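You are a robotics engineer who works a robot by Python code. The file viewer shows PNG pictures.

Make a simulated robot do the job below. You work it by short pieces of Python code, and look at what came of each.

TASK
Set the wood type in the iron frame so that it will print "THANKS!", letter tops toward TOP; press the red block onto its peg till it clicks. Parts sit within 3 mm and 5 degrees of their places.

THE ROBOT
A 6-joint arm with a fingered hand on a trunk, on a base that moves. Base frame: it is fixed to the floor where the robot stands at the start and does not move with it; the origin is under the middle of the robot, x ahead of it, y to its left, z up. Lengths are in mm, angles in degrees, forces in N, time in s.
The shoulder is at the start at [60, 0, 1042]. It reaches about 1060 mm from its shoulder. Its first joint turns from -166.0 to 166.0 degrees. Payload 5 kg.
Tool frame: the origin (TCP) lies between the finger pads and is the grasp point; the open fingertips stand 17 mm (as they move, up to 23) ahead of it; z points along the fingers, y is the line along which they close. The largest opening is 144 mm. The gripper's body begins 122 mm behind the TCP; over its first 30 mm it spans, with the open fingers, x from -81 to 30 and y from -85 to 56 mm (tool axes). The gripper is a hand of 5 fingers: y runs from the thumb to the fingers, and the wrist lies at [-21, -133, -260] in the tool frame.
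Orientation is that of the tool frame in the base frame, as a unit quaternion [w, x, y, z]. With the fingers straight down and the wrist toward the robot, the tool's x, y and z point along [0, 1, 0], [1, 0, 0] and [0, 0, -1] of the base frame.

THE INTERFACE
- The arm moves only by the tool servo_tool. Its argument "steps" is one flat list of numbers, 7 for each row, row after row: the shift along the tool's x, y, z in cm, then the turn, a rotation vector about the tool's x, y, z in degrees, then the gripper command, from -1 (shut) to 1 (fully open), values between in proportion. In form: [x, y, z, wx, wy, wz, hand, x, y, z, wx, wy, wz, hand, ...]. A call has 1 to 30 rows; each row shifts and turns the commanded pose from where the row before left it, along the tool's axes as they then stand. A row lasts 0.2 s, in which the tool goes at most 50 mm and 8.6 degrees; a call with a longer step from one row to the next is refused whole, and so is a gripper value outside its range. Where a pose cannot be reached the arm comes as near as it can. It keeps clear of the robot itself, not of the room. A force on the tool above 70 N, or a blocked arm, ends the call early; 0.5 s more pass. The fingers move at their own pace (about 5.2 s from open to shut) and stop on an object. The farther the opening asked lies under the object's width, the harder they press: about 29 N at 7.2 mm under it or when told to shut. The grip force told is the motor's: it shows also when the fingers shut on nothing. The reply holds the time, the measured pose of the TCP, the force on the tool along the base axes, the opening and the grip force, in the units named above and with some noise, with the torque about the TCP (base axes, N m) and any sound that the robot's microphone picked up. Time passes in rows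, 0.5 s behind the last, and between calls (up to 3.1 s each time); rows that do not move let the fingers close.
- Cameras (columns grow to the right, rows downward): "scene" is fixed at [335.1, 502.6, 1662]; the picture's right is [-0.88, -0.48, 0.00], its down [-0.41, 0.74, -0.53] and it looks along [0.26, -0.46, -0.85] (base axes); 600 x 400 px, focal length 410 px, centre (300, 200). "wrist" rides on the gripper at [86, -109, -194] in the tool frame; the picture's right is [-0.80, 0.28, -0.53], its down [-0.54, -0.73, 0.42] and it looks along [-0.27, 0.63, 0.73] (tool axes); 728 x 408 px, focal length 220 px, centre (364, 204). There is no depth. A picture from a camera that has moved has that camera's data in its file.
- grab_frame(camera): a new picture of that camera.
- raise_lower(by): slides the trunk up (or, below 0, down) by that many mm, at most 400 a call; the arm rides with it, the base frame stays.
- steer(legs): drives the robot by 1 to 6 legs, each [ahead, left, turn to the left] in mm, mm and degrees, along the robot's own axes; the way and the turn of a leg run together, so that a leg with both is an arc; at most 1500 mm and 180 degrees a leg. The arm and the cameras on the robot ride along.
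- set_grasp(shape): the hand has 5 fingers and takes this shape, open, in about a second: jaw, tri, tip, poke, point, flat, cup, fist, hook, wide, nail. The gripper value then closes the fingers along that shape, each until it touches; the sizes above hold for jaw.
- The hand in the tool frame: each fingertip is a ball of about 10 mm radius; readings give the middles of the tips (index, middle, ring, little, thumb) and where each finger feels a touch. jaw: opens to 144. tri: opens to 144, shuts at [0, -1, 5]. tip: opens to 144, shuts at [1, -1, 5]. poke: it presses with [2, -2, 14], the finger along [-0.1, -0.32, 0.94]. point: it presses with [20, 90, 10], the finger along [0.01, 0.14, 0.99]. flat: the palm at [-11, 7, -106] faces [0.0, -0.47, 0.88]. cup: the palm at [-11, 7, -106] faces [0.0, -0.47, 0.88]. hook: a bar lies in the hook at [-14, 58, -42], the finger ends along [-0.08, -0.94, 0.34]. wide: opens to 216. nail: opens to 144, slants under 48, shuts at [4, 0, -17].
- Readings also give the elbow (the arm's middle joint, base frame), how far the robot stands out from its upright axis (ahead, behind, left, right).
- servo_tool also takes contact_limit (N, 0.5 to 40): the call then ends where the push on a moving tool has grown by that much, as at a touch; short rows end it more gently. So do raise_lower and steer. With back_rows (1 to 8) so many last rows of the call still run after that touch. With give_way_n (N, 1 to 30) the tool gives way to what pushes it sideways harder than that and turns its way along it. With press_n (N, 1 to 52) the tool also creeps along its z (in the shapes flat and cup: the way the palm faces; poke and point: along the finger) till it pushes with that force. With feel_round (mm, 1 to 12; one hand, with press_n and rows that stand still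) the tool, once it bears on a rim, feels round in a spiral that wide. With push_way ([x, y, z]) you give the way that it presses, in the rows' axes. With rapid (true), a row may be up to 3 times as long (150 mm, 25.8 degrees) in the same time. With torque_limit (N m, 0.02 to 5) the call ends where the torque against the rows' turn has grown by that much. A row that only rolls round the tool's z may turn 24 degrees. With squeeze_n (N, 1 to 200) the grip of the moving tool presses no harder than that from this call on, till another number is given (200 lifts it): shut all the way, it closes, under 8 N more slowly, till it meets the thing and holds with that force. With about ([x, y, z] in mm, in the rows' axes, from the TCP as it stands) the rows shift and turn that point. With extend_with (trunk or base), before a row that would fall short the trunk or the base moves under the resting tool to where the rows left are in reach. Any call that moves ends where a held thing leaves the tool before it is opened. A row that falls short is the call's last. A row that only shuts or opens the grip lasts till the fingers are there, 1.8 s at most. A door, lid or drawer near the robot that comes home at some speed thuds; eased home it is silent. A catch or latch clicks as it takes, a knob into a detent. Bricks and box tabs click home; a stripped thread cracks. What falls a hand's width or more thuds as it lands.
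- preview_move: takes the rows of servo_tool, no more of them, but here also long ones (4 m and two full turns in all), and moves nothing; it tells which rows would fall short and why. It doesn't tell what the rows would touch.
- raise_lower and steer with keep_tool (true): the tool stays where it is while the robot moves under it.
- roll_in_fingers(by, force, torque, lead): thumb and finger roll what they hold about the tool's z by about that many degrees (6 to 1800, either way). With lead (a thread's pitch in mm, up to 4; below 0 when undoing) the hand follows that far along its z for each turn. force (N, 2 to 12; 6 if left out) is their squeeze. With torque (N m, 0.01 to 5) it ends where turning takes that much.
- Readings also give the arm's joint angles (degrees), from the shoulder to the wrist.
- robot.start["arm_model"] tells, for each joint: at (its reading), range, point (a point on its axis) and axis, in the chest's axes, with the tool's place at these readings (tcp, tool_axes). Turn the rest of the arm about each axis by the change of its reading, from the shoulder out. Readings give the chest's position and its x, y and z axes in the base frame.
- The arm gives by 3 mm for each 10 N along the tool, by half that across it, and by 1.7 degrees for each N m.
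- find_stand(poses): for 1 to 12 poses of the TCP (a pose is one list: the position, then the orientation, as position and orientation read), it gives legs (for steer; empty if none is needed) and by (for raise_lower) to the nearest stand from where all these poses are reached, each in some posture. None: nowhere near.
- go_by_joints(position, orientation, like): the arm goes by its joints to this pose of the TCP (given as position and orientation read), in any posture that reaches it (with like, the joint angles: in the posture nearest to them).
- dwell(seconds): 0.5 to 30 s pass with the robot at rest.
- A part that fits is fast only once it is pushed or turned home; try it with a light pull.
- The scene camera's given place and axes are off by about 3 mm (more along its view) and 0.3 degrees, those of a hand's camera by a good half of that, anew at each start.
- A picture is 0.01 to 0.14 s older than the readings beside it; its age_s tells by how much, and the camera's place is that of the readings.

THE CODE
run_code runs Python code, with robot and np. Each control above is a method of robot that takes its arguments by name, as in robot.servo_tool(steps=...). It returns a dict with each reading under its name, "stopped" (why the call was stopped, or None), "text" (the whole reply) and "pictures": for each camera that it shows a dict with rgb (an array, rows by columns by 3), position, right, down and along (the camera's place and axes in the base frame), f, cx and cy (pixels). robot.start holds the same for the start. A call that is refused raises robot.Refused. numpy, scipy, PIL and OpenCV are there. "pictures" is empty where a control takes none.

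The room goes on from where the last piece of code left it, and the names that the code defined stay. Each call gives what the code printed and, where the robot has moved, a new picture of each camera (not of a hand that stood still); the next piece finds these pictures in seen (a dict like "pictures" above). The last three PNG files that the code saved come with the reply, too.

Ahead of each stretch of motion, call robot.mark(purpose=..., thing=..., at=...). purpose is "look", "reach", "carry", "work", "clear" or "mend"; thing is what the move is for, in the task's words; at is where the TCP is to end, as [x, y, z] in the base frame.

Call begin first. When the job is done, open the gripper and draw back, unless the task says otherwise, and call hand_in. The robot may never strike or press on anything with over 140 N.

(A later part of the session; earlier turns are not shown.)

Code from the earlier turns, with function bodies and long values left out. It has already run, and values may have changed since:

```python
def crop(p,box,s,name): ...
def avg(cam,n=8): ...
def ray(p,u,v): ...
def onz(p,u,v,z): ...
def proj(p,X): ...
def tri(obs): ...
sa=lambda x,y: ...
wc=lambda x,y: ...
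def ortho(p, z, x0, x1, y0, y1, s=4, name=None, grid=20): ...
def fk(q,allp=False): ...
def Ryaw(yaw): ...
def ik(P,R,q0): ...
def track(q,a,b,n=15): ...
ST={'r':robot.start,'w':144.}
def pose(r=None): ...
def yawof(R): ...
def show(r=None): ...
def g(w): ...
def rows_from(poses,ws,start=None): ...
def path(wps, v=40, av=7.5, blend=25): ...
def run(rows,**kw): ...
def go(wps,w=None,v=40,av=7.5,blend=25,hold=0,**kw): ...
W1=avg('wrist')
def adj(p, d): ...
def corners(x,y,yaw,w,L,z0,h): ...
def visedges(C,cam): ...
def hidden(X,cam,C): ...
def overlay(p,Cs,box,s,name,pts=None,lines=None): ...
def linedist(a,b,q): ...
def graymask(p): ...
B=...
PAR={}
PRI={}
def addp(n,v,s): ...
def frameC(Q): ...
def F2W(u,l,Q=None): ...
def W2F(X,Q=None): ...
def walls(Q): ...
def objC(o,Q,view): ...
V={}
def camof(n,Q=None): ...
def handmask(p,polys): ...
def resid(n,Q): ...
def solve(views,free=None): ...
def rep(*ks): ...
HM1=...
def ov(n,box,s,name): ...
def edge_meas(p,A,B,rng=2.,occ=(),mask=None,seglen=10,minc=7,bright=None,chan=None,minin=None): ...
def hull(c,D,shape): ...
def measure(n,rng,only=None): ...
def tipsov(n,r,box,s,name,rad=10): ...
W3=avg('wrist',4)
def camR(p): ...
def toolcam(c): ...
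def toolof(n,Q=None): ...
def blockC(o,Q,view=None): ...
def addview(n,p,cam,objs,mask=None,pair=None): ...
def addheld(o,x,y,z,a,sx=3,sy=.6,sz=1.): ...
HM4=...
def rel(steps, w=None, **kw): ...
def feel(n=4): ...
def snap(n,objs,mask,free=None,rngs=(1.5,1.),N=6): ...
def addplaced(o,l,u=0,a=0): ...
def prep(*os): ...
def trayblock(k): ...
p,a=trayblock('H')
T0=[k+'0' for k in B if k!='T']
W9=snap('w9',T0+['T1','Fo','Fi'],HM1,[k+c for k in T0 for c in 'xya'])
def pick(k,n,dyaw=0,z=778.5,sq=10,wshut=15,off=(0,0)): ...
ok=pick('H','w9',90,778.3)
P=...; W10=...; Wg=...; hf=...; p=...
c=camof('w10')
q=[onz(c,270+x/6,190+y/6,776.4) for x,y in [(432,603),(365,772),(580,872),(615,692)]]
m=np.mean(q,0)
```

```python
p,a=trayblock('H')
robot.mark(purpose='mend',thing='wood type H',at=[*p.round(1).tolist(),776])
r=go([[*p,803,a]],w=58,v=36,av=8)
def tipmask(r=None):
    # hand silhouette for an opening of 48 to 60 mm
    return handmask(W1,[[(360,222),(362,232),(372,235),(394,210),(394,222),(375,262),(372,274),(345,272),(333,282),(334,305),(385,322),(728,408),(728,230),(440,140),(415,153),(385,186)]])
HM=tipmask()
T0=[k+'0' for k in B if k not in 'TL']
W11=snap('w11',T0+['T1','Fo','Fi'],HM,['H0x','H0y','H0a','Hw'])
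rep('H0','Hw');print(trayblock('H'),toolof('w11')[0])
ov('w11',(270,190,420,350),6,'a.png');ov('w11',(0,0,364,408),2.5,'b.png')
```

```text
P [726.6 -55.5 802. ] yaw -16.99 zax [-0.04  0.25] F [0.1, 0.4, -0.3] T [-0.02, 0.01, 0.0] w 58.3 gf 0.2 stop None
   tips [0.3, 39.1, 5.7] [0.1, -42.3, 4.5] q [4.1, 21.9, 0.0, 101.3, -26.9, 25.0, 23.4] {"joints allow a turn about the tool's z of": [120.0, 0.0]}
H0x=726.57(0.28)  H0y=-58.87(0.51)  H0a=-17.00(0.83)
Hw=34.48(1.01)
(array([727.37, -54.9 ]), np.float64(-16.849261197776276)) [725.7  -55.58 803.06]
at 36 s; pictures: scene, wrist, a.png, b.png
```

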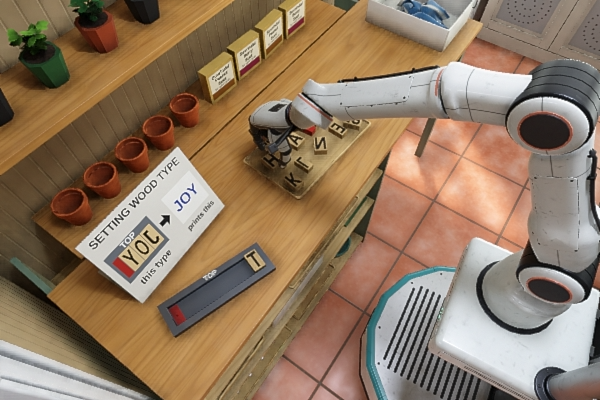

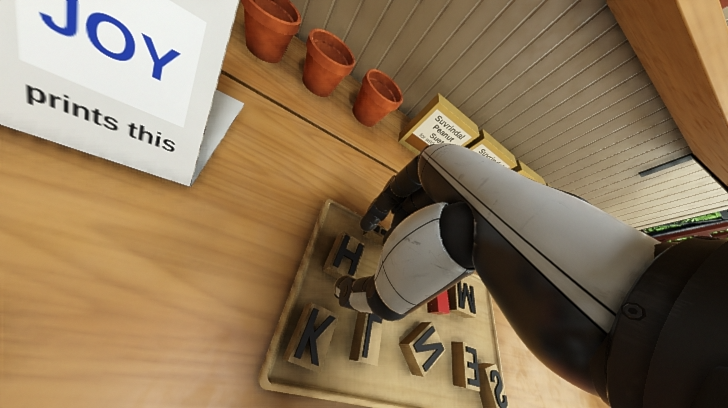

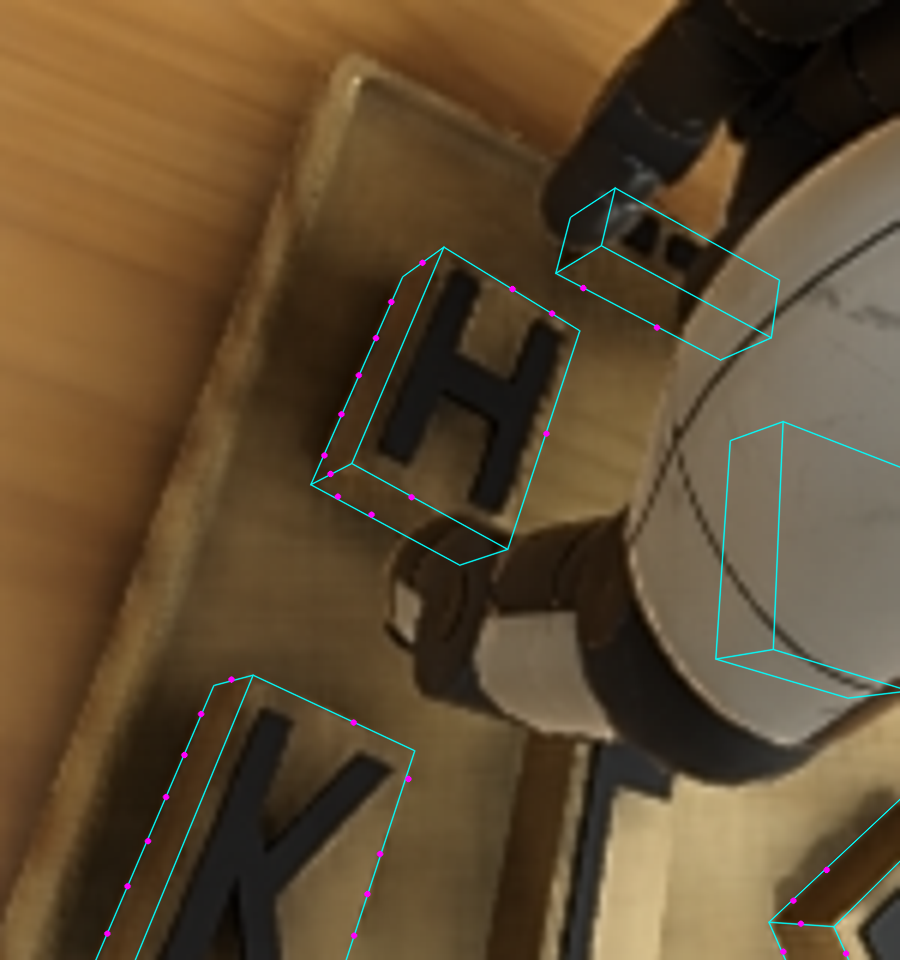

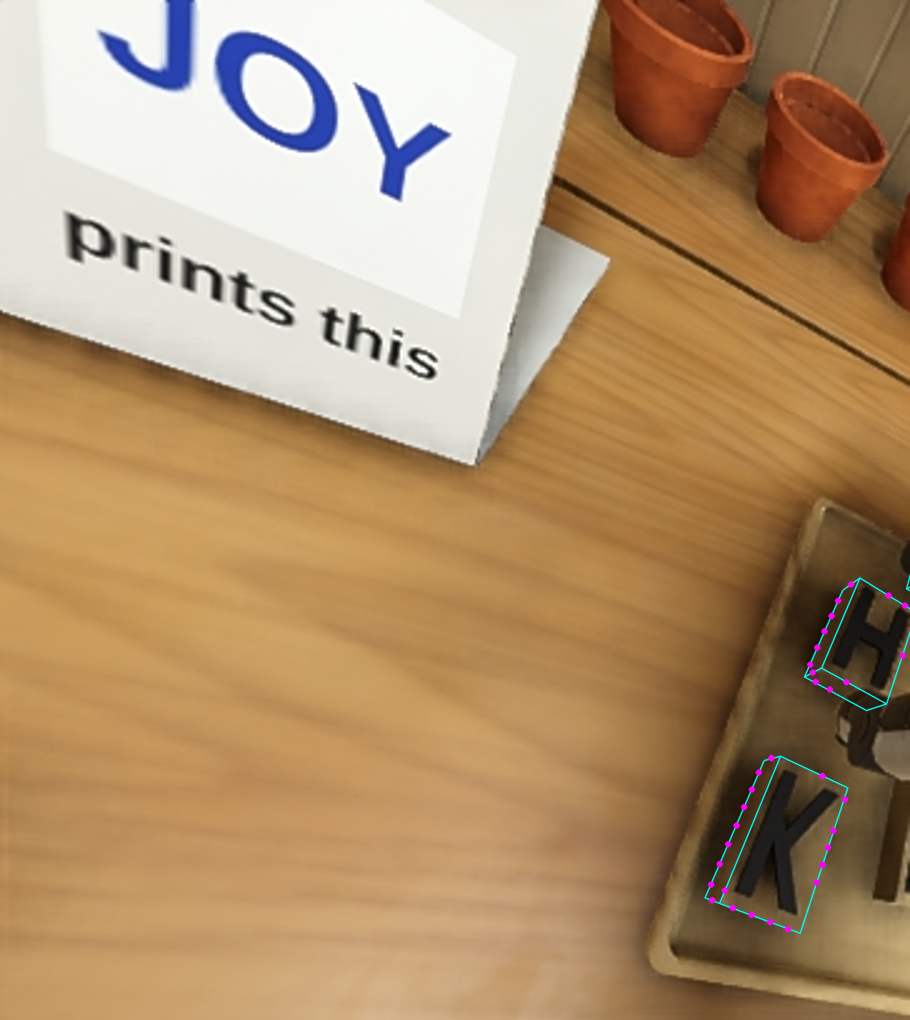

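```python
PAR['Hw']=33.2;PRI['Hw']=(33.4,.7)
for n in V:
    if 'L0' in V[n]['objs']: V[n]['objs'].remove('L0');V[n]['obs']=[x for x in V[n]['obs'] if x[0]!='L0']
GV=['s0','w0','w1','w2','w3','w4','w8','w9','w10','w11']
solve(GV);rep('H0','Hw','h','z','F','wrist');print(trayblock('H'),toolof('w11')[0])
def bright(p,gm=.65):
    q=dict(p);q['rgb']=(255*(p['rgb']/255.)**gm).astype(np.uint8);return q
ok=pick('H','w11',0,PAR['z0']+18.6,sq=5,wshut=30)
Wa=avg('wrist',4)
if ok:
    r=rel([(0,0,3,0),(0,0,6,0),(0,0,8,0),(0,0,8,0)])
    Wb=avg('wrist',4);crop(bright(Wb),(310,205,400,305),10,'b.png')
crop(bright(Wa),(310,205,400,305),10,'a.png')
```

```text
H0x=727.78(0.54)  H0y=-59.01(0.58)  H0a=-16.85(0.44)
Hw=33.13(0.31)
h=18.97(0.12)
z0=757.48(0.60)  zt=750.56(0.74)
Fx=655.52(0.67)  Fy=304.00(0.75)  Fa=-24.48(0.09)  Fl=229.94(0.68)  Fw=48.95(0.19)  Ft=16.06(0.13)  Fz=765.79(0.71)  Fd=9.46(0.24)
wrist0=-0.11(0.52)  wrist1=0.56(0.51)  wrist2=-2.71(0.66)  wrist3=-0.01(0.06)  wrist4=-0.13(0.06)  wrist5=0.02(0.06)
(array([728.62, -54.95]), np.float64(-16.688765119896132)) [727.05 -55.45 803.29]
P [728.2 -56.  775.3] yaw -16.42 zax [ 0.18 -0.44] F [0.1, 0.5, -0.5] T [0.02, -0.03, 0.03] w 58.3 gf 0.1 stop None
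   tips [0.3, 39.1, 5.7] [0.1, -42.3, 4.5] q [3.9, 24.2, 0.0, 102.4, -30.5, 21.3, 28.3] {"joints allow a turn about the tool's z of": [120.0, 0.0]}
P [728.1 -55.9 775.4] yaw -16.42 zax [ 0.18 -0.44] F [-0.2, 0.4, -0.1] T [0.0, -0.02, 0.01] w 42.9 gf 5.0 stop None
   tips [-0.2, 33.6, 6.0] [-0.2, -31.9, 3.6] q [3.9, 24.2, 0.0, 102.4, -30.5, 21.3, 28.4] {'mean force': [-0.08, 0.43, 0.23], 'touch': [[0.3, 25.7, 6.2], None, None, None, [-0.3, -22.4, 3.8]], "joints allow a turn about the tool's z of": [120.0, 0.0]}
P [727.9 -55.2 798.9] yaw -16.42 zax [ 0.18 -0.44] F [-0.2, 0.7, -0.1] T [0.01, -0.02, 0.02] w 42.7 gf 5.1 stop None
   tips [-0.2, 33.6, 6.0] [-0.2, -31.9, 3.6] q [3.9, 22.3, 0.0, 101.3, -28.0, 24.4, 24.1] {'touch': [[-0.7, 24.6, 5.0], None, None, None, [0.0, -22.5, 4.0]], "joints allow a turn about the tool's z of": [120.0, 0.0]}
at 41 s; pictures: scene, wrist, b.png, a.png
```

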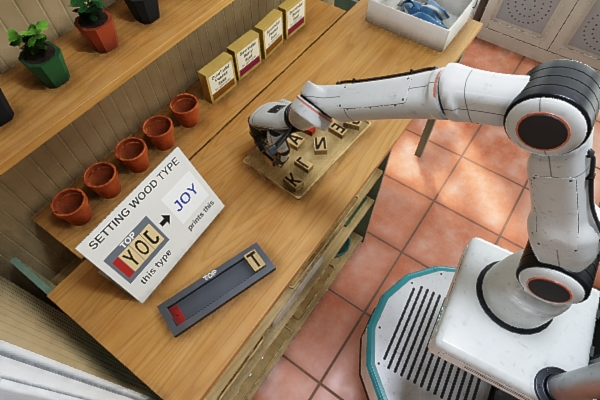

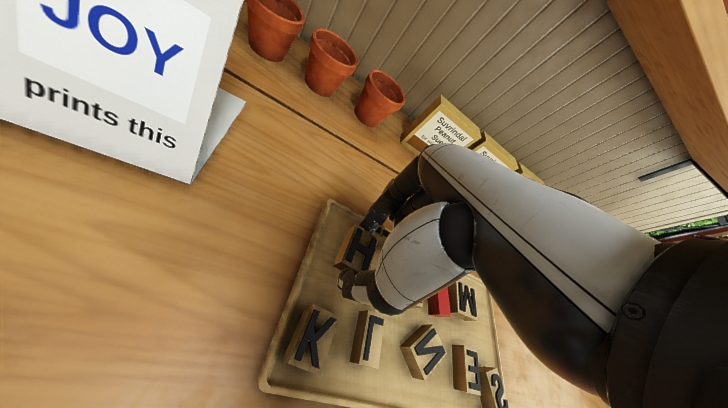

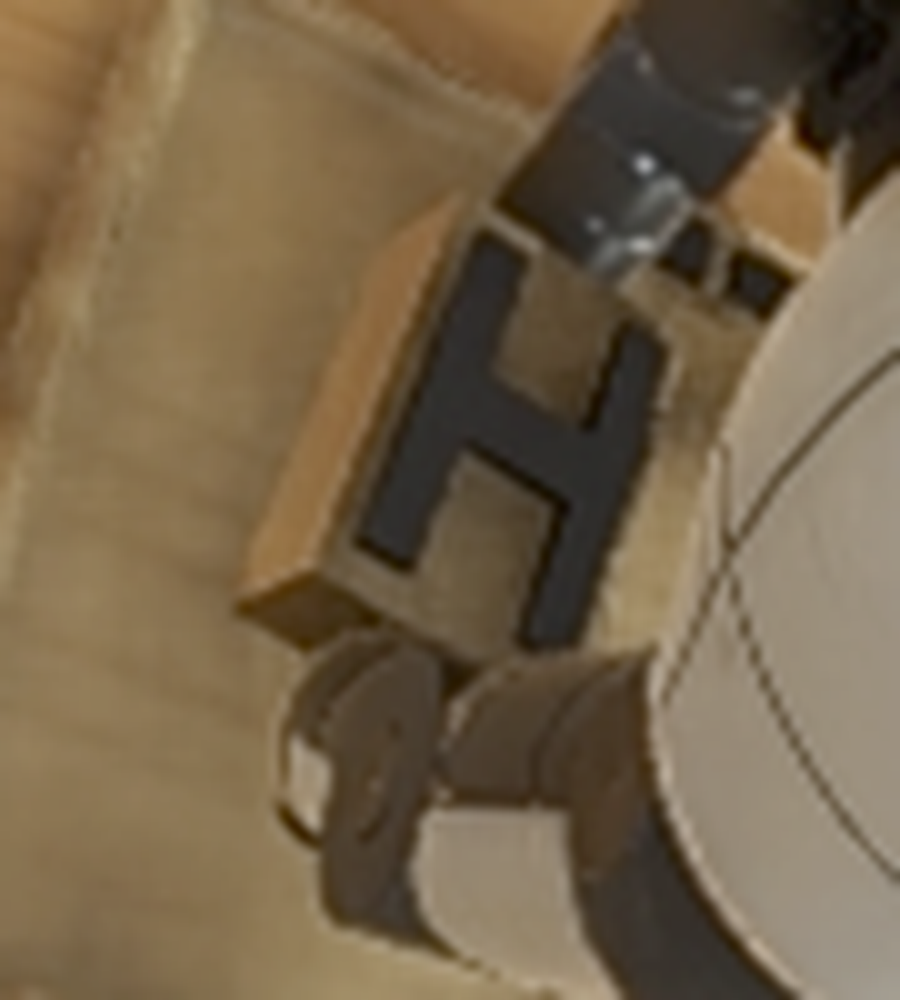

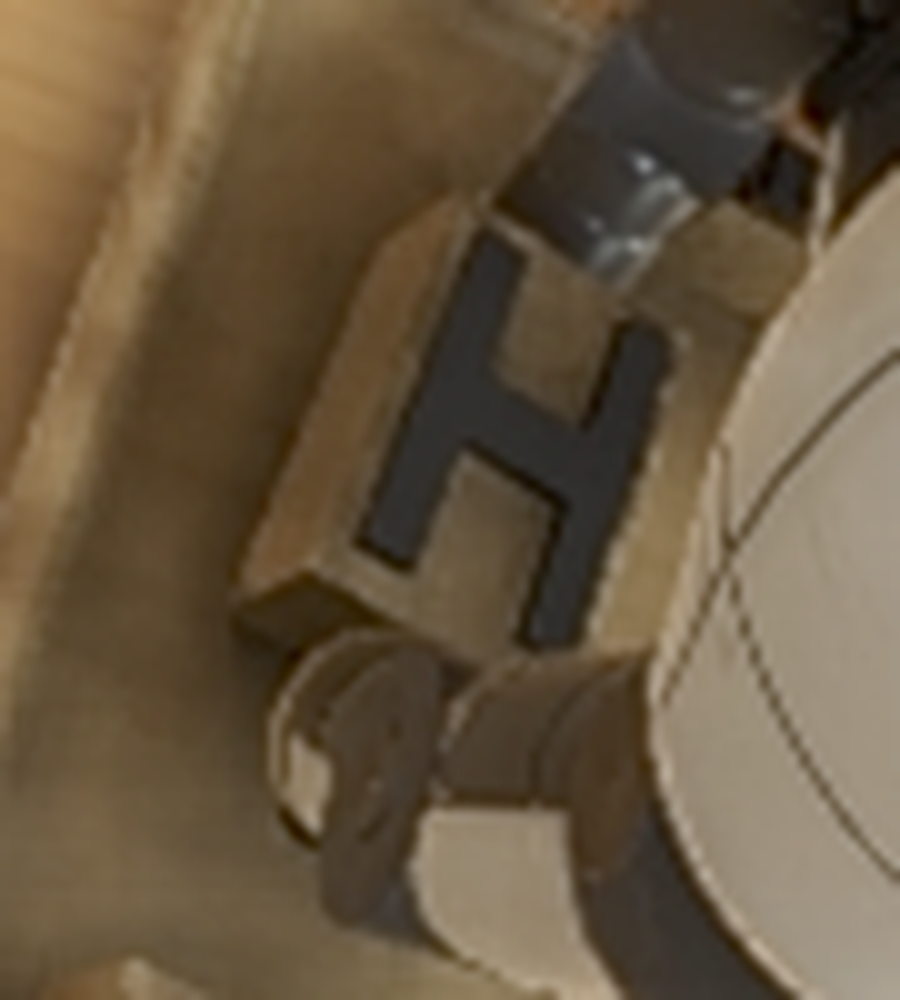

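```python
prep('T1')
def carry(k,l,name,yaw=None,via=[],zh=790,dy=1.):
    yaw=PAR['Fa'] if yaw is None else yaw
    robot.mark(purpose='carry',thing=name,at=[*F2W(-dy,l).round(1).tolist(),782])
    P,R=pose();p=F2W(-dy,l+5);y0=ST['yaw']
    return go([[P[0],P[1],820,y0]]+via+[[*p,820,yaw],[*p,zh,yaw]],v=28,av=7,blend=18)
r=carry('H',-68.9,'wood type H')
HMh=handmask(W1,[[(358,224),(364,229),(373,233),(394,210),(394,222),(378,255),(374,268),(357,270),(348,266),(336,274),(338,298),(385,322),(728,408),(728,230),(440,140),(415,153),(385,186)]])
addheld('Hh',0,1.3,9,0,sx=1.2,sy=.5,sz=.7);del V['wg']
W12=snap('w12',['Hh','T1','Fo','Fi']+T0,HMh,hf('Hh'),(2,1.5,1))
def heldrep(o,n):
    C=W2F(blockC(o,PAR,n));d=C[4]-C[7];print(C[4:]);print('bottom centre',C[4:].mean(0),'yaw %.2f'%np.degrees(np.arctan2(d[1],d[0])),'tool',toolof(n)[0])
rep('Hh');heldrep('Hh','w12')
def ovb(n,box,s,name): overlay(bright(camof(n)),[objC(o,PAR,n) for o in V[n]['objs'] if ((objC(o,PAR,n)-V[n]['p']['position'])@V[n]['p']['along']).min()>20],box,s,name,[x[3] for x in V[n]['obs']])
ovb('w12',(140,100,420,320),4,'a.png');ovb('w12',(310,205,400,305),10,'b.png');S12=avg('scene');crop(bright(S12),(200,225,290,305),10,'c.png')
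```

```text
T1 u 0.19 l -100.44 [-115.21 -85.66] a -0.05
P [629.  246.2 792.9] yaw -24.08 zax [-0.25  0.38] F [0.1, 0.3, -0.6] T [0.0, -0.02, 0.03] w 44.1 gf 5.2 stop None
   tips [-0.2, 31.7, 4.9] [-0.1, -33.1, 3.8] q [-32.3, 20.7, 0.0, 104.5, -59.9, 49.7, 75.5] {'touch': [[0.6, 23.9, 5.3], None, None, None, [-0.7, -24.1, 4.3]], "joints allow a turn about the tool's z of": [110.0, -30.0]}
Hhx=-0.84(0.26)  Hhy=0.64(0.32)  Hhz=9.52(0.60)  Hha=1.03(0.48)  Hhrx=-0.77(0.96)  Hhry=-1.27(2.36)
[[ 25.07 -48.81 775.16]
 [ 25.88 -81.92 775.83]
 [-22.32 -83.11 775.41]
 [-23.13 -49.99 774.74]]
bottom centre [  1.37 -65.96 775.28] yaw 1.41 tool [629.22 244.59 794.29]
at 45 s; pictures: scene, wrist, a.png, b.png, c.png
```

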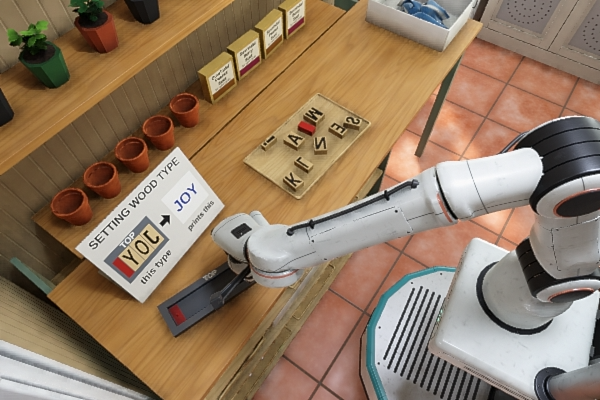

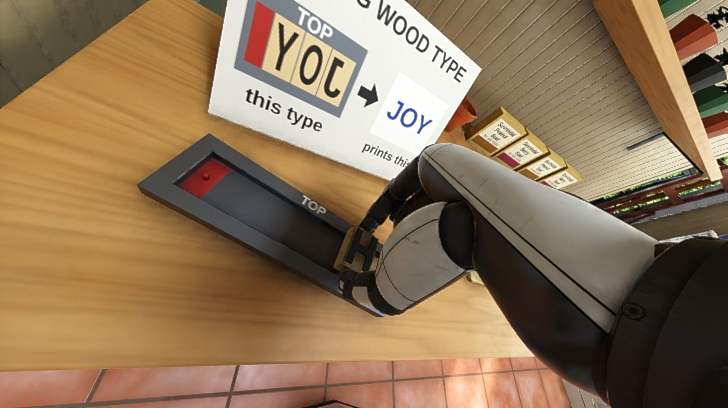

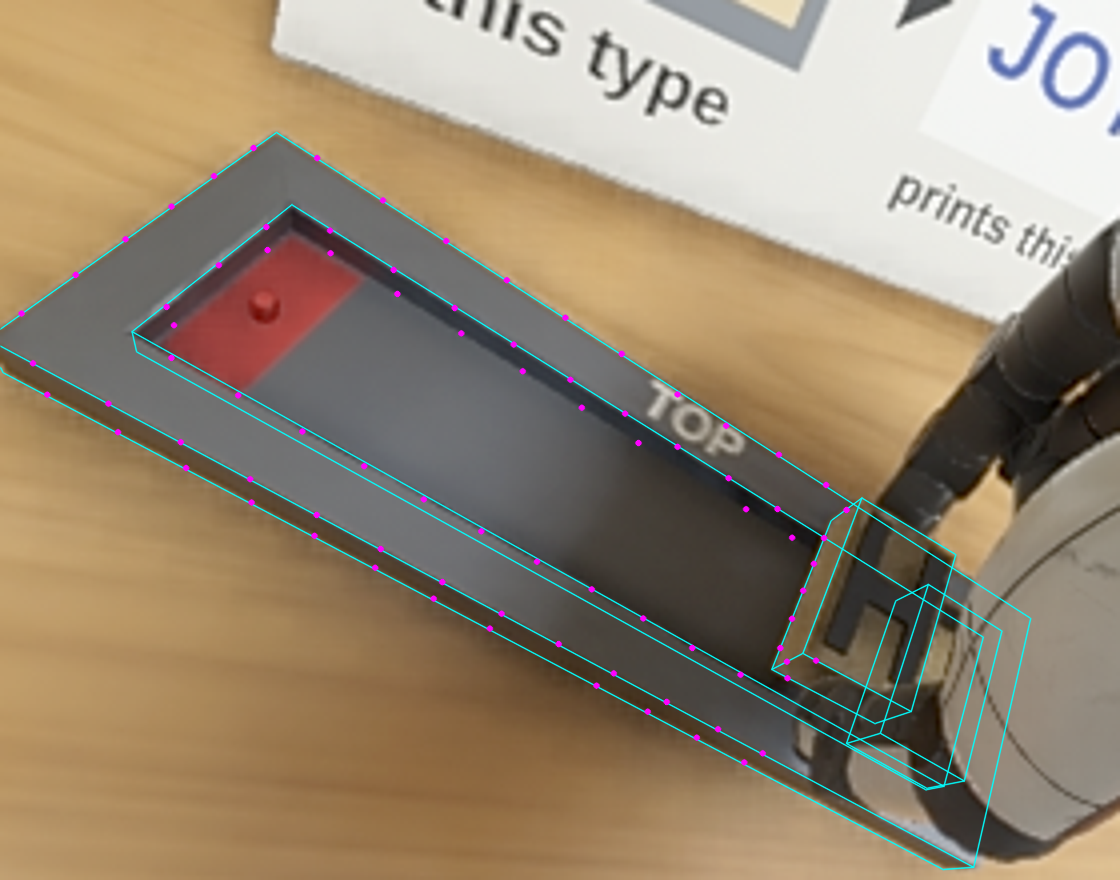

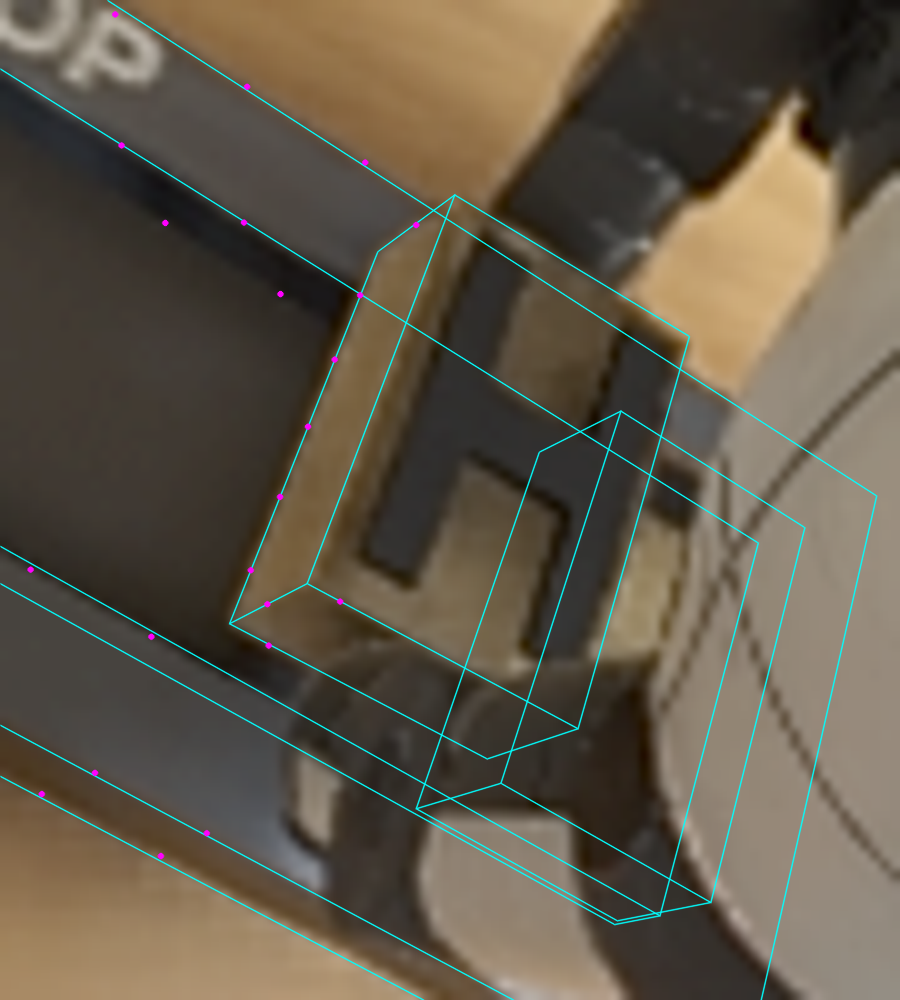

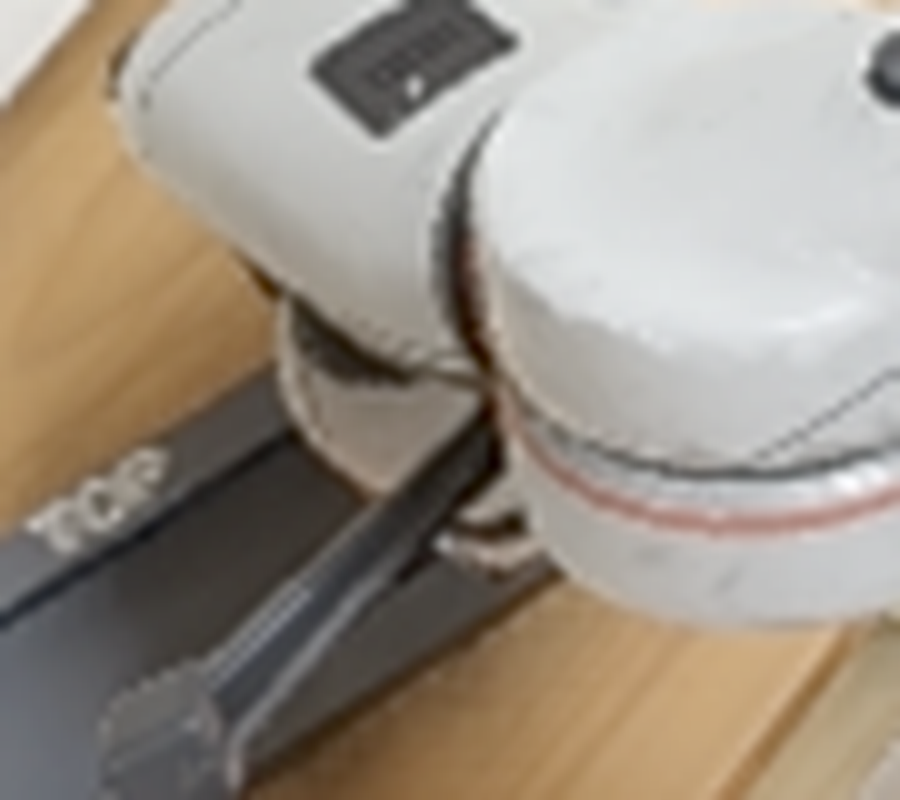

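```python
PRI['Hhy']=(0,.5);GV.append('w12');solve(GV);rep('F','Hh');heldrep('Hh','w12');prep('T1')
def setdown(o,n,l,zend=781.,lim=3,dyaw=None,du=0):
    C=W2F(blockC(o,PAR,n));d=C[4]-C[7];b=C[4:].mean(0);yw=np.degrees(np.arctan2(d[1],d[0])) if dyaw is None else -dyaw;z=toolof(n)[0][2]
    dl=l-b[1];d1=787-z
    st=[(-b[0]+du,dl+1.5,d1/2,-yw),(0,0,d1/2,0),(0,-.7,-1.3,0),(0,-.8,-1.2,0)]+[(0,0,-1,0)]*int(round(784.5-zend))
    return rel(st,contact_limit=lim)
lT=W2F([PAR['T1x'],PAR['T1y']])[1]+PAR['Tw']/2
r=setdown('Hh','w12',lT+PAR['Hw']/2,zend=779.5)
W13=snap('w13',['Hh','T1','Fo','Fi'],HMh)
heldrep('Hh','w13');ovb('w13',(310,205,400,305),10,'a.png');crop(bright(W13),(310,205,400,305),10,'b.png')
```

```text
Fx=655.82(0.51)  Fy=303.80(0.53)  Fa=-24.51(0.08)  Fl=230.02(0.52)  Fw=48.81(0.15)  Ft=16.07(0.09)  Fz=765.67(0.66)  Fd=9.68(0.22)
Hhx=-0.78(0.48)  Hhy=0.02(0.38)  Hhz=8.92(0.63)  Hha=0.80(0.48)  Hhrx=-0.39(0.95)  Hhry=-0.70(2.34)
[[ 24.67 -48.51 775.47]
 [ 25.36 -81.6  775.79]
 [-22.84 -82.61 775.67]
 [-23.53 -49.51 775.35]]
bottom centre [  0.91 -65.56 775.57] yaw 1.19 tool [629.79 244.55 793.99]
T1 u 0.15 l -100.27 [-115.05 -85.50] a 0.06
P [626.7 242.  783.8] yaw -25.48 zax [-0.28  0.23] F [0.5, -0.2, 0.6] T [0.0, -0.08, -0.02] w 44.0 gf 4.3 stop stopped in row 7: the force on the tool changed by as much as was asked; the commanded pose now lies on the row's line, as far along as the tool got
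   tips [-0.2, 31.7, 4.9] [0.0, -32.9, 4.5] q [-32.5, 21.3, 0.0, 105.2, -61.0, 49.9, 78.1] {'touch': [[-0.5, 26.2, 6.7], None, None, None, [0.4, -23.0, 3.9]], "joints allow a turn about the tool's z of": [120.0, -30.0], 'stopped in row 7': "the force on the tool changed by as much as was asked; the commanded pose now lies on the row's line, as far along as the tool got"}
[[ 22.7  -52.69 765.91]
 [ 22.59 -85.79 766.34]
 [-25.62 -85.63 766.14]
 [-25.51 -52.53 765.72]]
bottom centre [ -1.46 -69.16 766.03] yaw -0.20 tool [626.16 242.32 784.44]
at 47 s; pictures: scene, wrist, a.png, b.png
```

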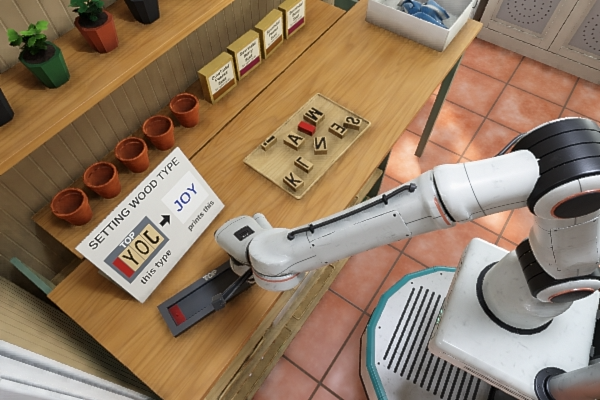

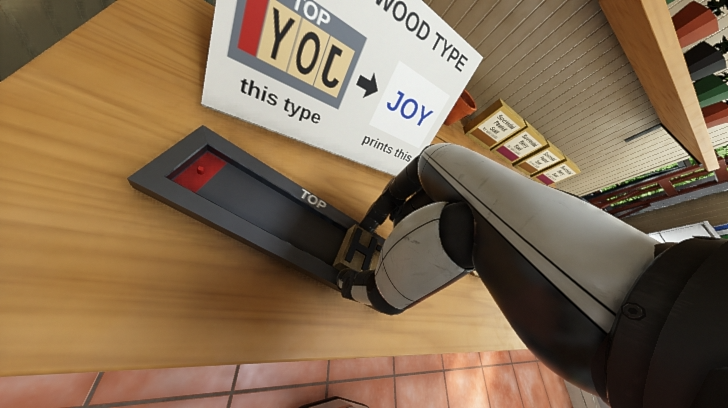

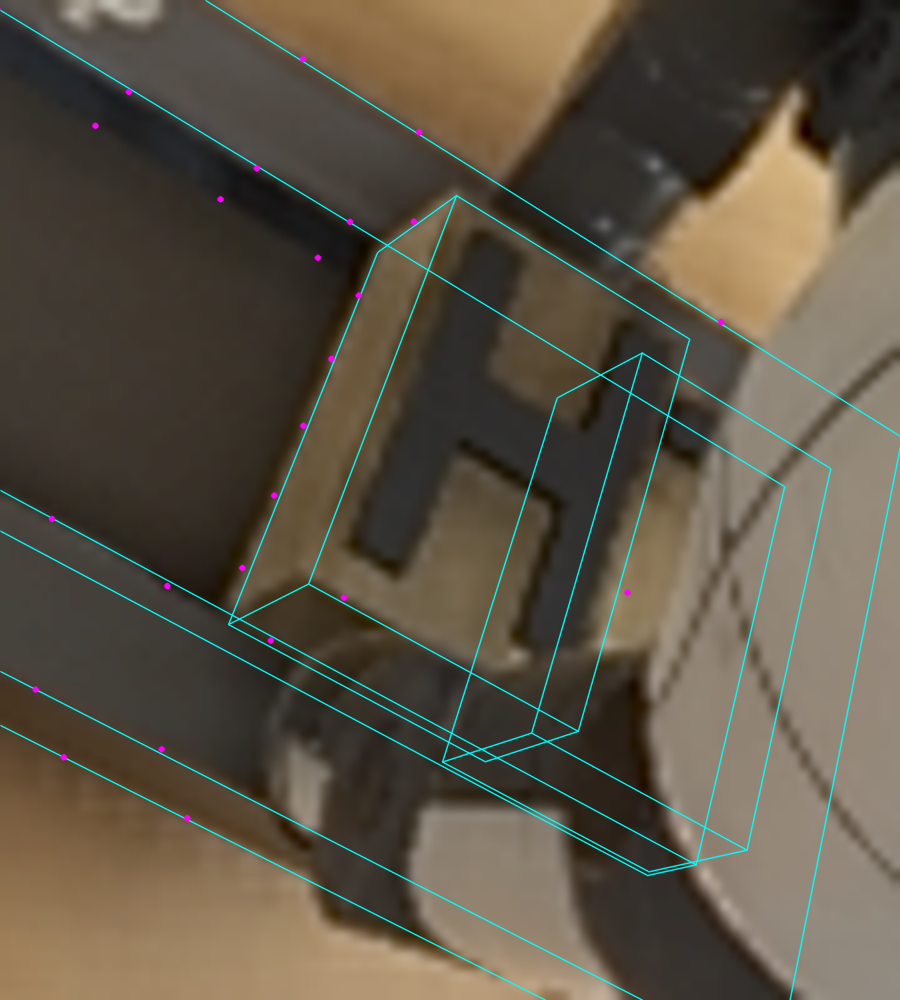

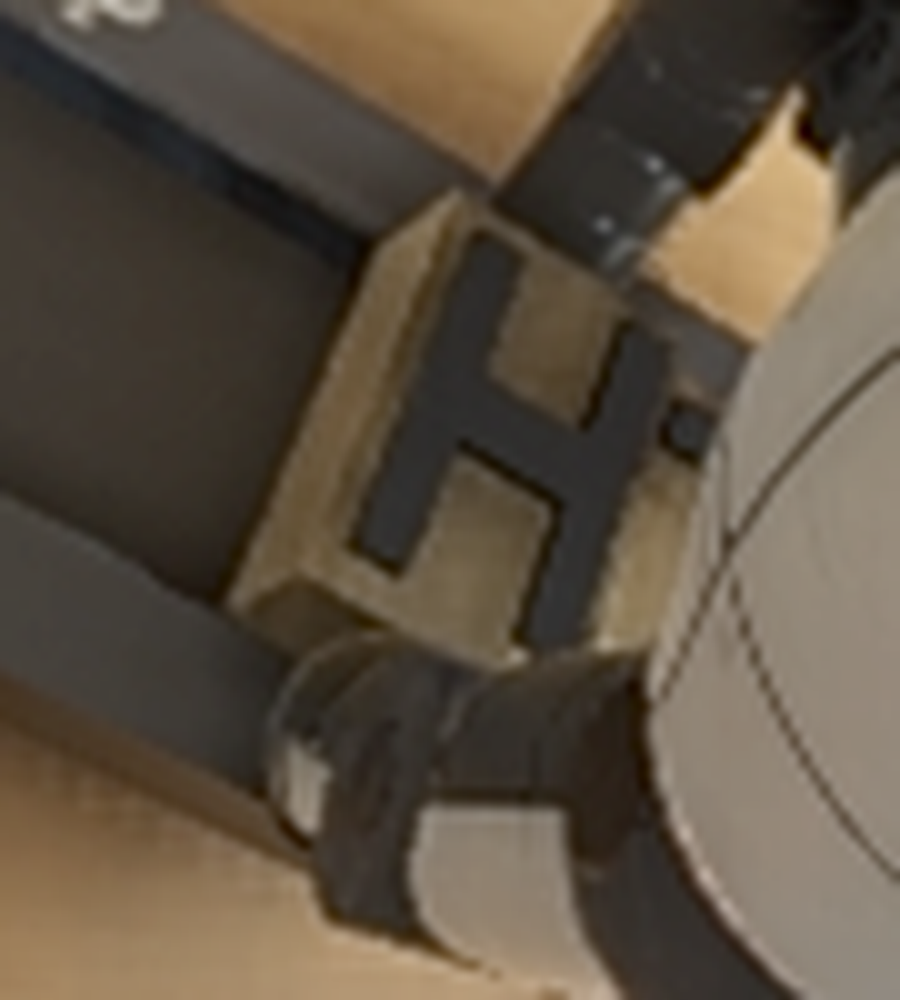

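```python
feel(4)
addheld('Hh',0,1.2,9,0,sx=1.2,sy=.6,sz=.6);GV.remove('w12');V['w12']['objs'].remove('Hh');V['w12']['obs']=[x for x in V['w12']['obs'] if x[0]!='Hh'];GV.append('w12')
for rng in (1.5,1): measure('w13',rng);solve(['w13'],['w13_%d'%i for i in range(6)]+hf('Hh'))
rep('Hh');heldrep('Hh','w13');ovb('w13',(310,205,400,305),10,'a.png');crop(bright(W13),(120,115,260,225),8,'b.png')
```

```text
F [0.73 0.22 0.86] T*1000 [-10.   -7.5 -10. ]
[625.6, 241.8, 783.2] [[-0.4, 24.8, 6.1], None, None, None, [0.4, -23.4, 4.2]]
[625.6, 241.8, 783.3] [[0.1, 25.0, 6.4], None, None, None, [0.5, -23.2, 4.4]]
[625.6, 241.9, 783.3] [[-0.3, 24.3, 6.5], None, None, None, [0.1, -23.1, 3.8]]
[625.6, 241.9, 783.3] [[-0.1, 25.0, 5.9], None, None, None, [-0.2, -23.2, 3.3]]
Hhx=-0.36(0.24)  Hhy=0.80(0.38)  Hhz=9.16(0.55)  Hha=-0.01(0.44)  Hhrx=-1.24(1.22)  Hhry=-0.53(2.42)
[[ 23.86 -52.68 766.17]
 [ 23.27 -85.77 766.49]
 [-24.92 -84.93 765.57]
 [-24.34 -51.83 765.25]]
bottom centre [ -0.53 -68.8  765.87] yaw -1.01 tool [626.13 242.25 784.53]
at 49 s; pictures: scene, wrist, a.png, b.png
```

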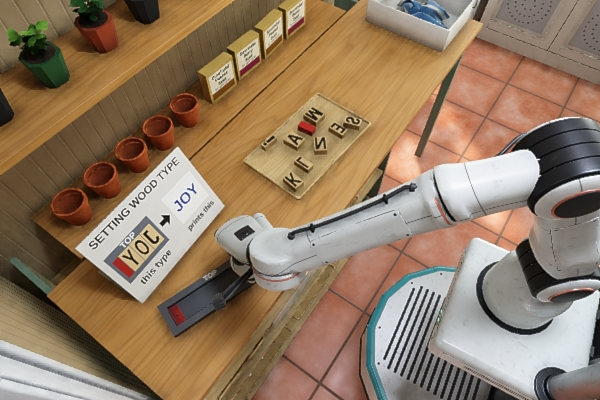

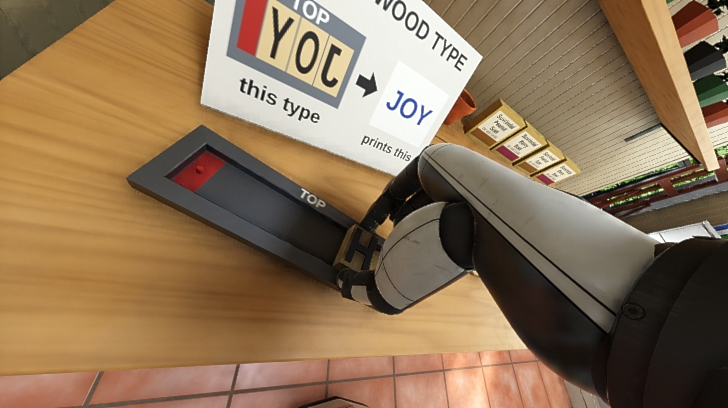

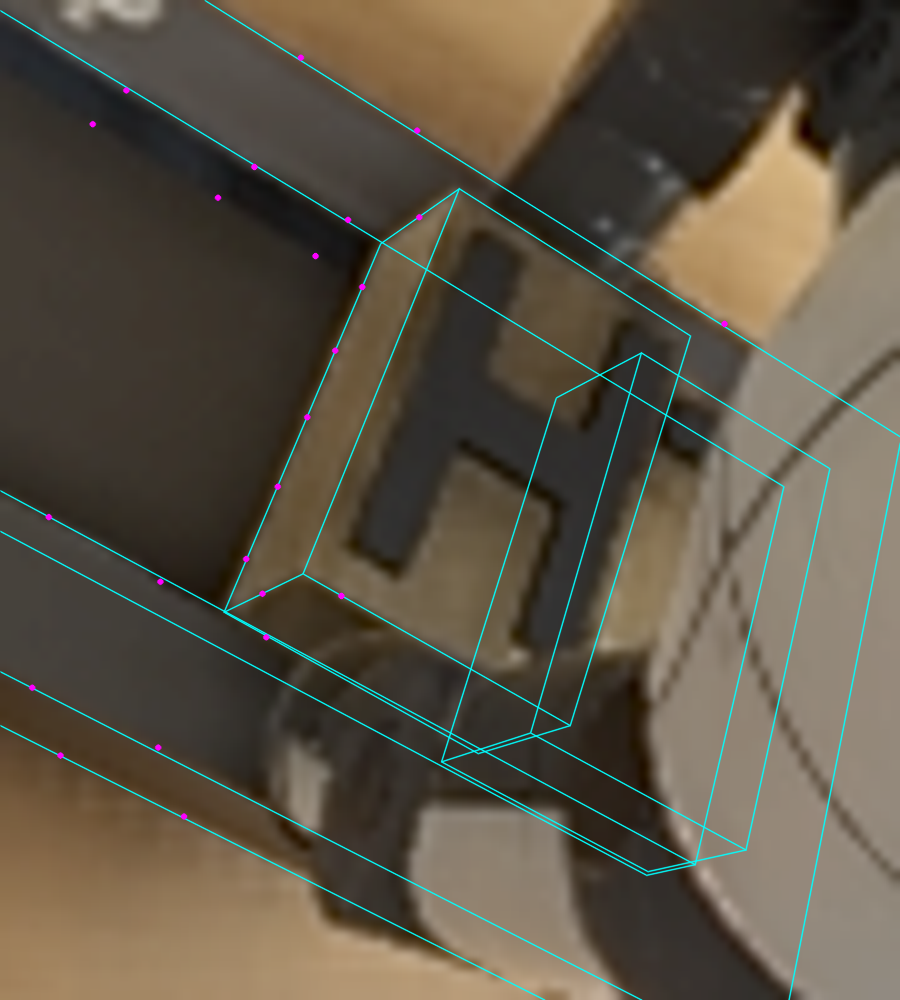

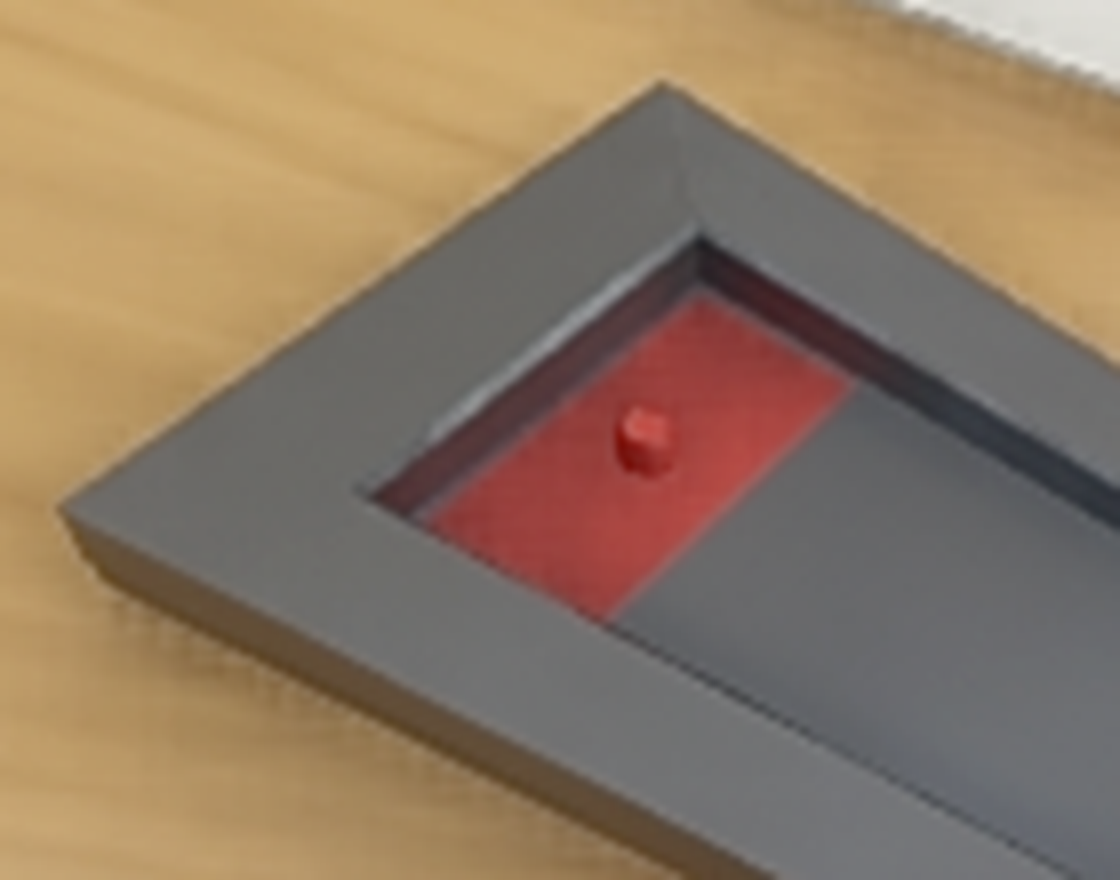

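```python
r=rel([(.9,0,-.6,.4),(0,0,0,0),(0,0,0,0)])
def release(name,w=58):
    P,R=pose();robot.mark(purpose='clear',thing=name,at=[round(P[0],1),round(P[1],1),802])
    return rel([(0,0,0,0,w),(0,0,0,0),(0,0,7,0),(0,0,12,0)])
r=release('wood type H')
fr=addplaced('H1',-68.8)
W14=snap('w14',['H1','T1','Fo','Fi'],HM,fr);prep('T1','H1')
ovb('w14',(305,205,405,305),9,'a.png');crop(bright(W14),(305,205,405,305),9,'b.png')
```

```text
P [627.8 241.6 783.1] yaw -25.42 zax [-0.22  0.13] F [-0.6, 0.0, 1.5] T [-0.05, -0.06, 0.0] w 44.0 gf 5.0 stop None
   tips [-0.2, 31.7, 4.9] [0.0, -32.9, 4.5] q [-32.4, 21.3, 0.0, 105.2, -61.2, 49.8, 78.2] {'mean force': [-0.85, 0.26, 2.59], 'touch': [[0.2, 27.1, 8.9], None, None, None, [0.0, -24.3, 4.4]], "joints allow a turn about the tool's z of": [120.0, -30.0]}
P [626.4 243.8 802.7] yaw -25.42 zax [-0.34  0.33] F [0.3, -0.2, -0.1] T [0.0, -0.04, -0.01] w 57.7 gf 0.1 stop None
   tips [-0.2, 39.3, 6.1] [0.1, -40.4, 5.2] q [-32.5, 19.9, 0.0, 104.3, -59.8, 51.7, 75.0] {"joints allow a turn about the tool's z of": [110.0, -30.0]}
T1 u 0.15 l -100.27 [-115.05 -85.50] a 0.06
H1 u -0.12 l -69.35 [-85.90 -52.79] a 0.42
at 52 s; pictures: scene, wrist, a.png, b.png
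```

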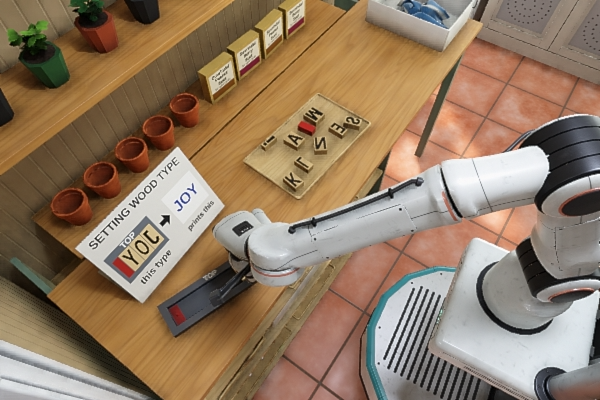

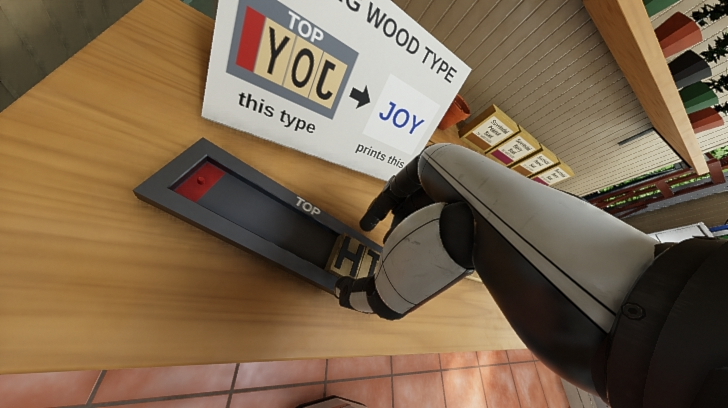

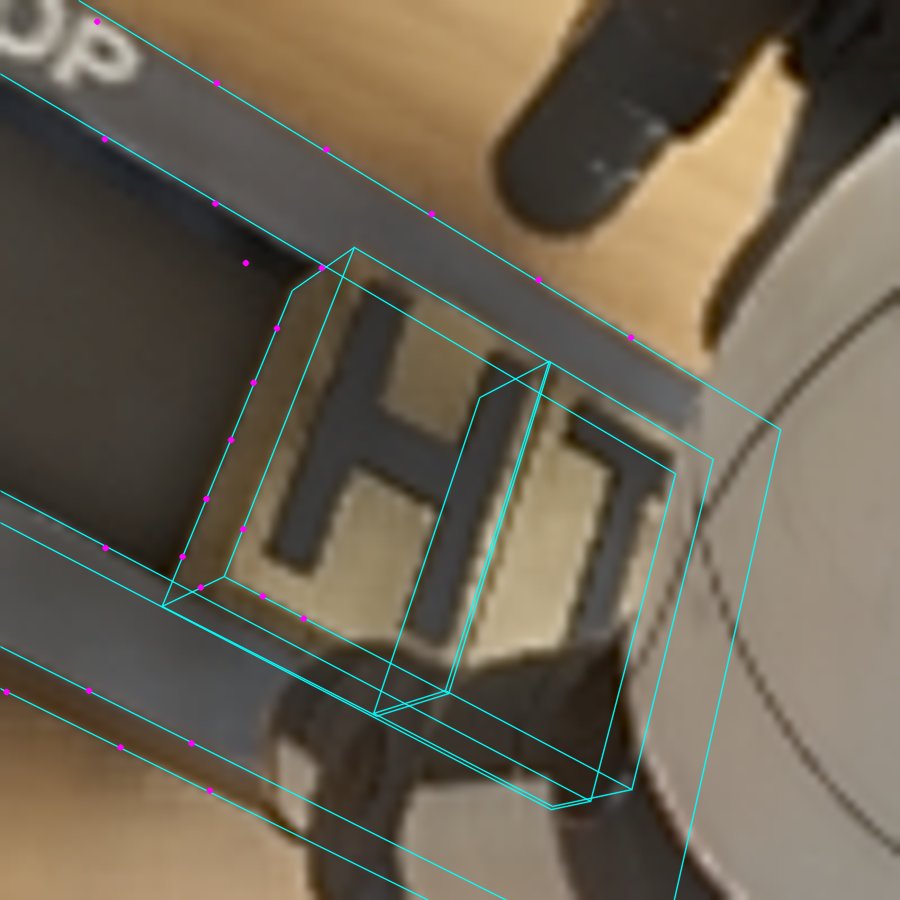

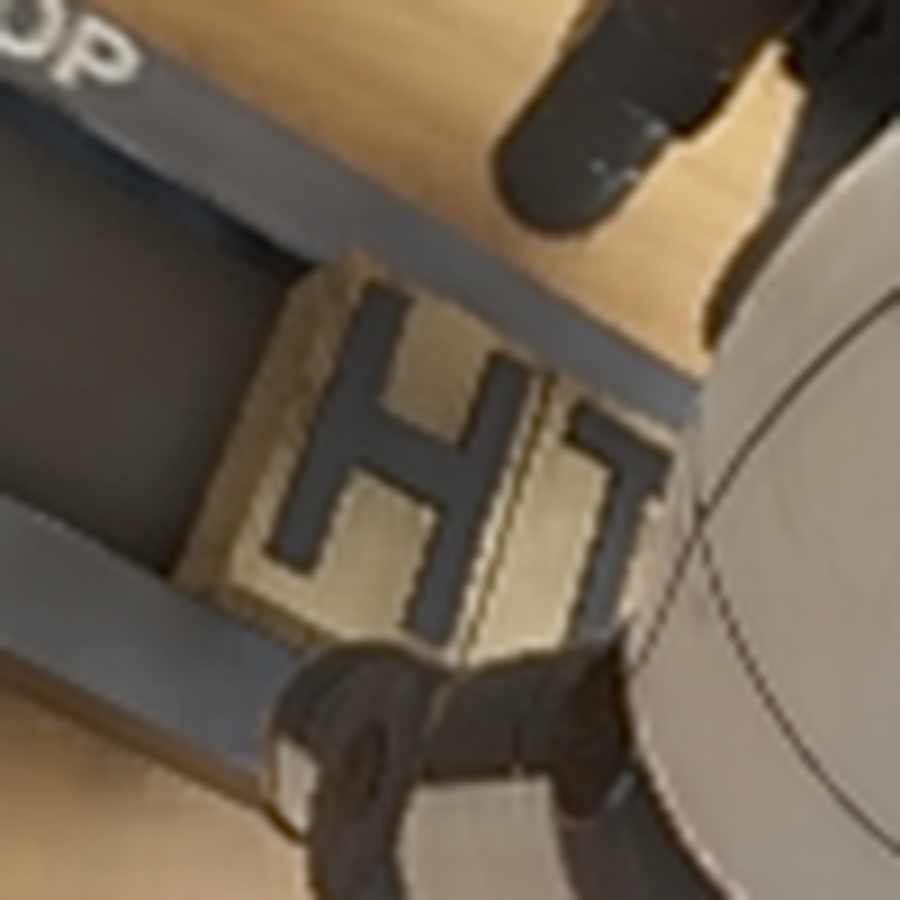

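```python
LEFT=list('SEMRNAK!');SET=['T1','H1']
def reach(k,name,n,yaw=None,via=[],w=58):
    p,a=trayblock(k);a=a if yaw is None else a+yaw
    robot.mark(purpose='reach',thing=name,at=[*p.round(1).tolist(),776.5])
    P,R=pose();d=p-P[:2];d/=np.linalg.norm(d)
    r=go([[*(P[:2]+20*d),820,ST['yaw']]]+via+[[*(p-20*d),820,a],[*p,804,a]],w=w,v=38,av=8,blend=20)
    W=snap(n,[x+'0' for x in LEFT]+SET+['Fo','Fi'],HM)
    print(trayblock(k),toolof(n)[0],len(V[n]['obs']),np.array([PAR[n+'_%d'%i] for i in range(6)]));ovb(n,(250,170,450,370),5,'a.png');return W
W15=reach('A','wood type A','w15')
S15=avg('scene');crop(S15,(150,235,285,345),8,'c.png')
```

```text
P [ 714.  -149.2  804. ] yaw -6.16 zax [ 0.15 -0.17] F [0.0, 0.2, 0.3] T [-0.04, -0.01, -0.02] w 57.3 gf 0.1 stop None
   tips [-0.2, 39.3, 6.1] [0.1, -40.4, 5.2] q [16.8, 22.8, 0.0, 99.9, 11.1, 24.8, -30.9] {"joints allow a turn about the tool's z of": [0.0, 0.0]}
(array([ 711.79, -149.3 ]), np.float64(-6.444349325203597)) [ 713.99 -150.53  803.84] 108 [ 0.13  0.67 -0.84 -0.05 -0.03 -0.01]
at 56 s; pictures: scene, wrist, a.png, c.png
```

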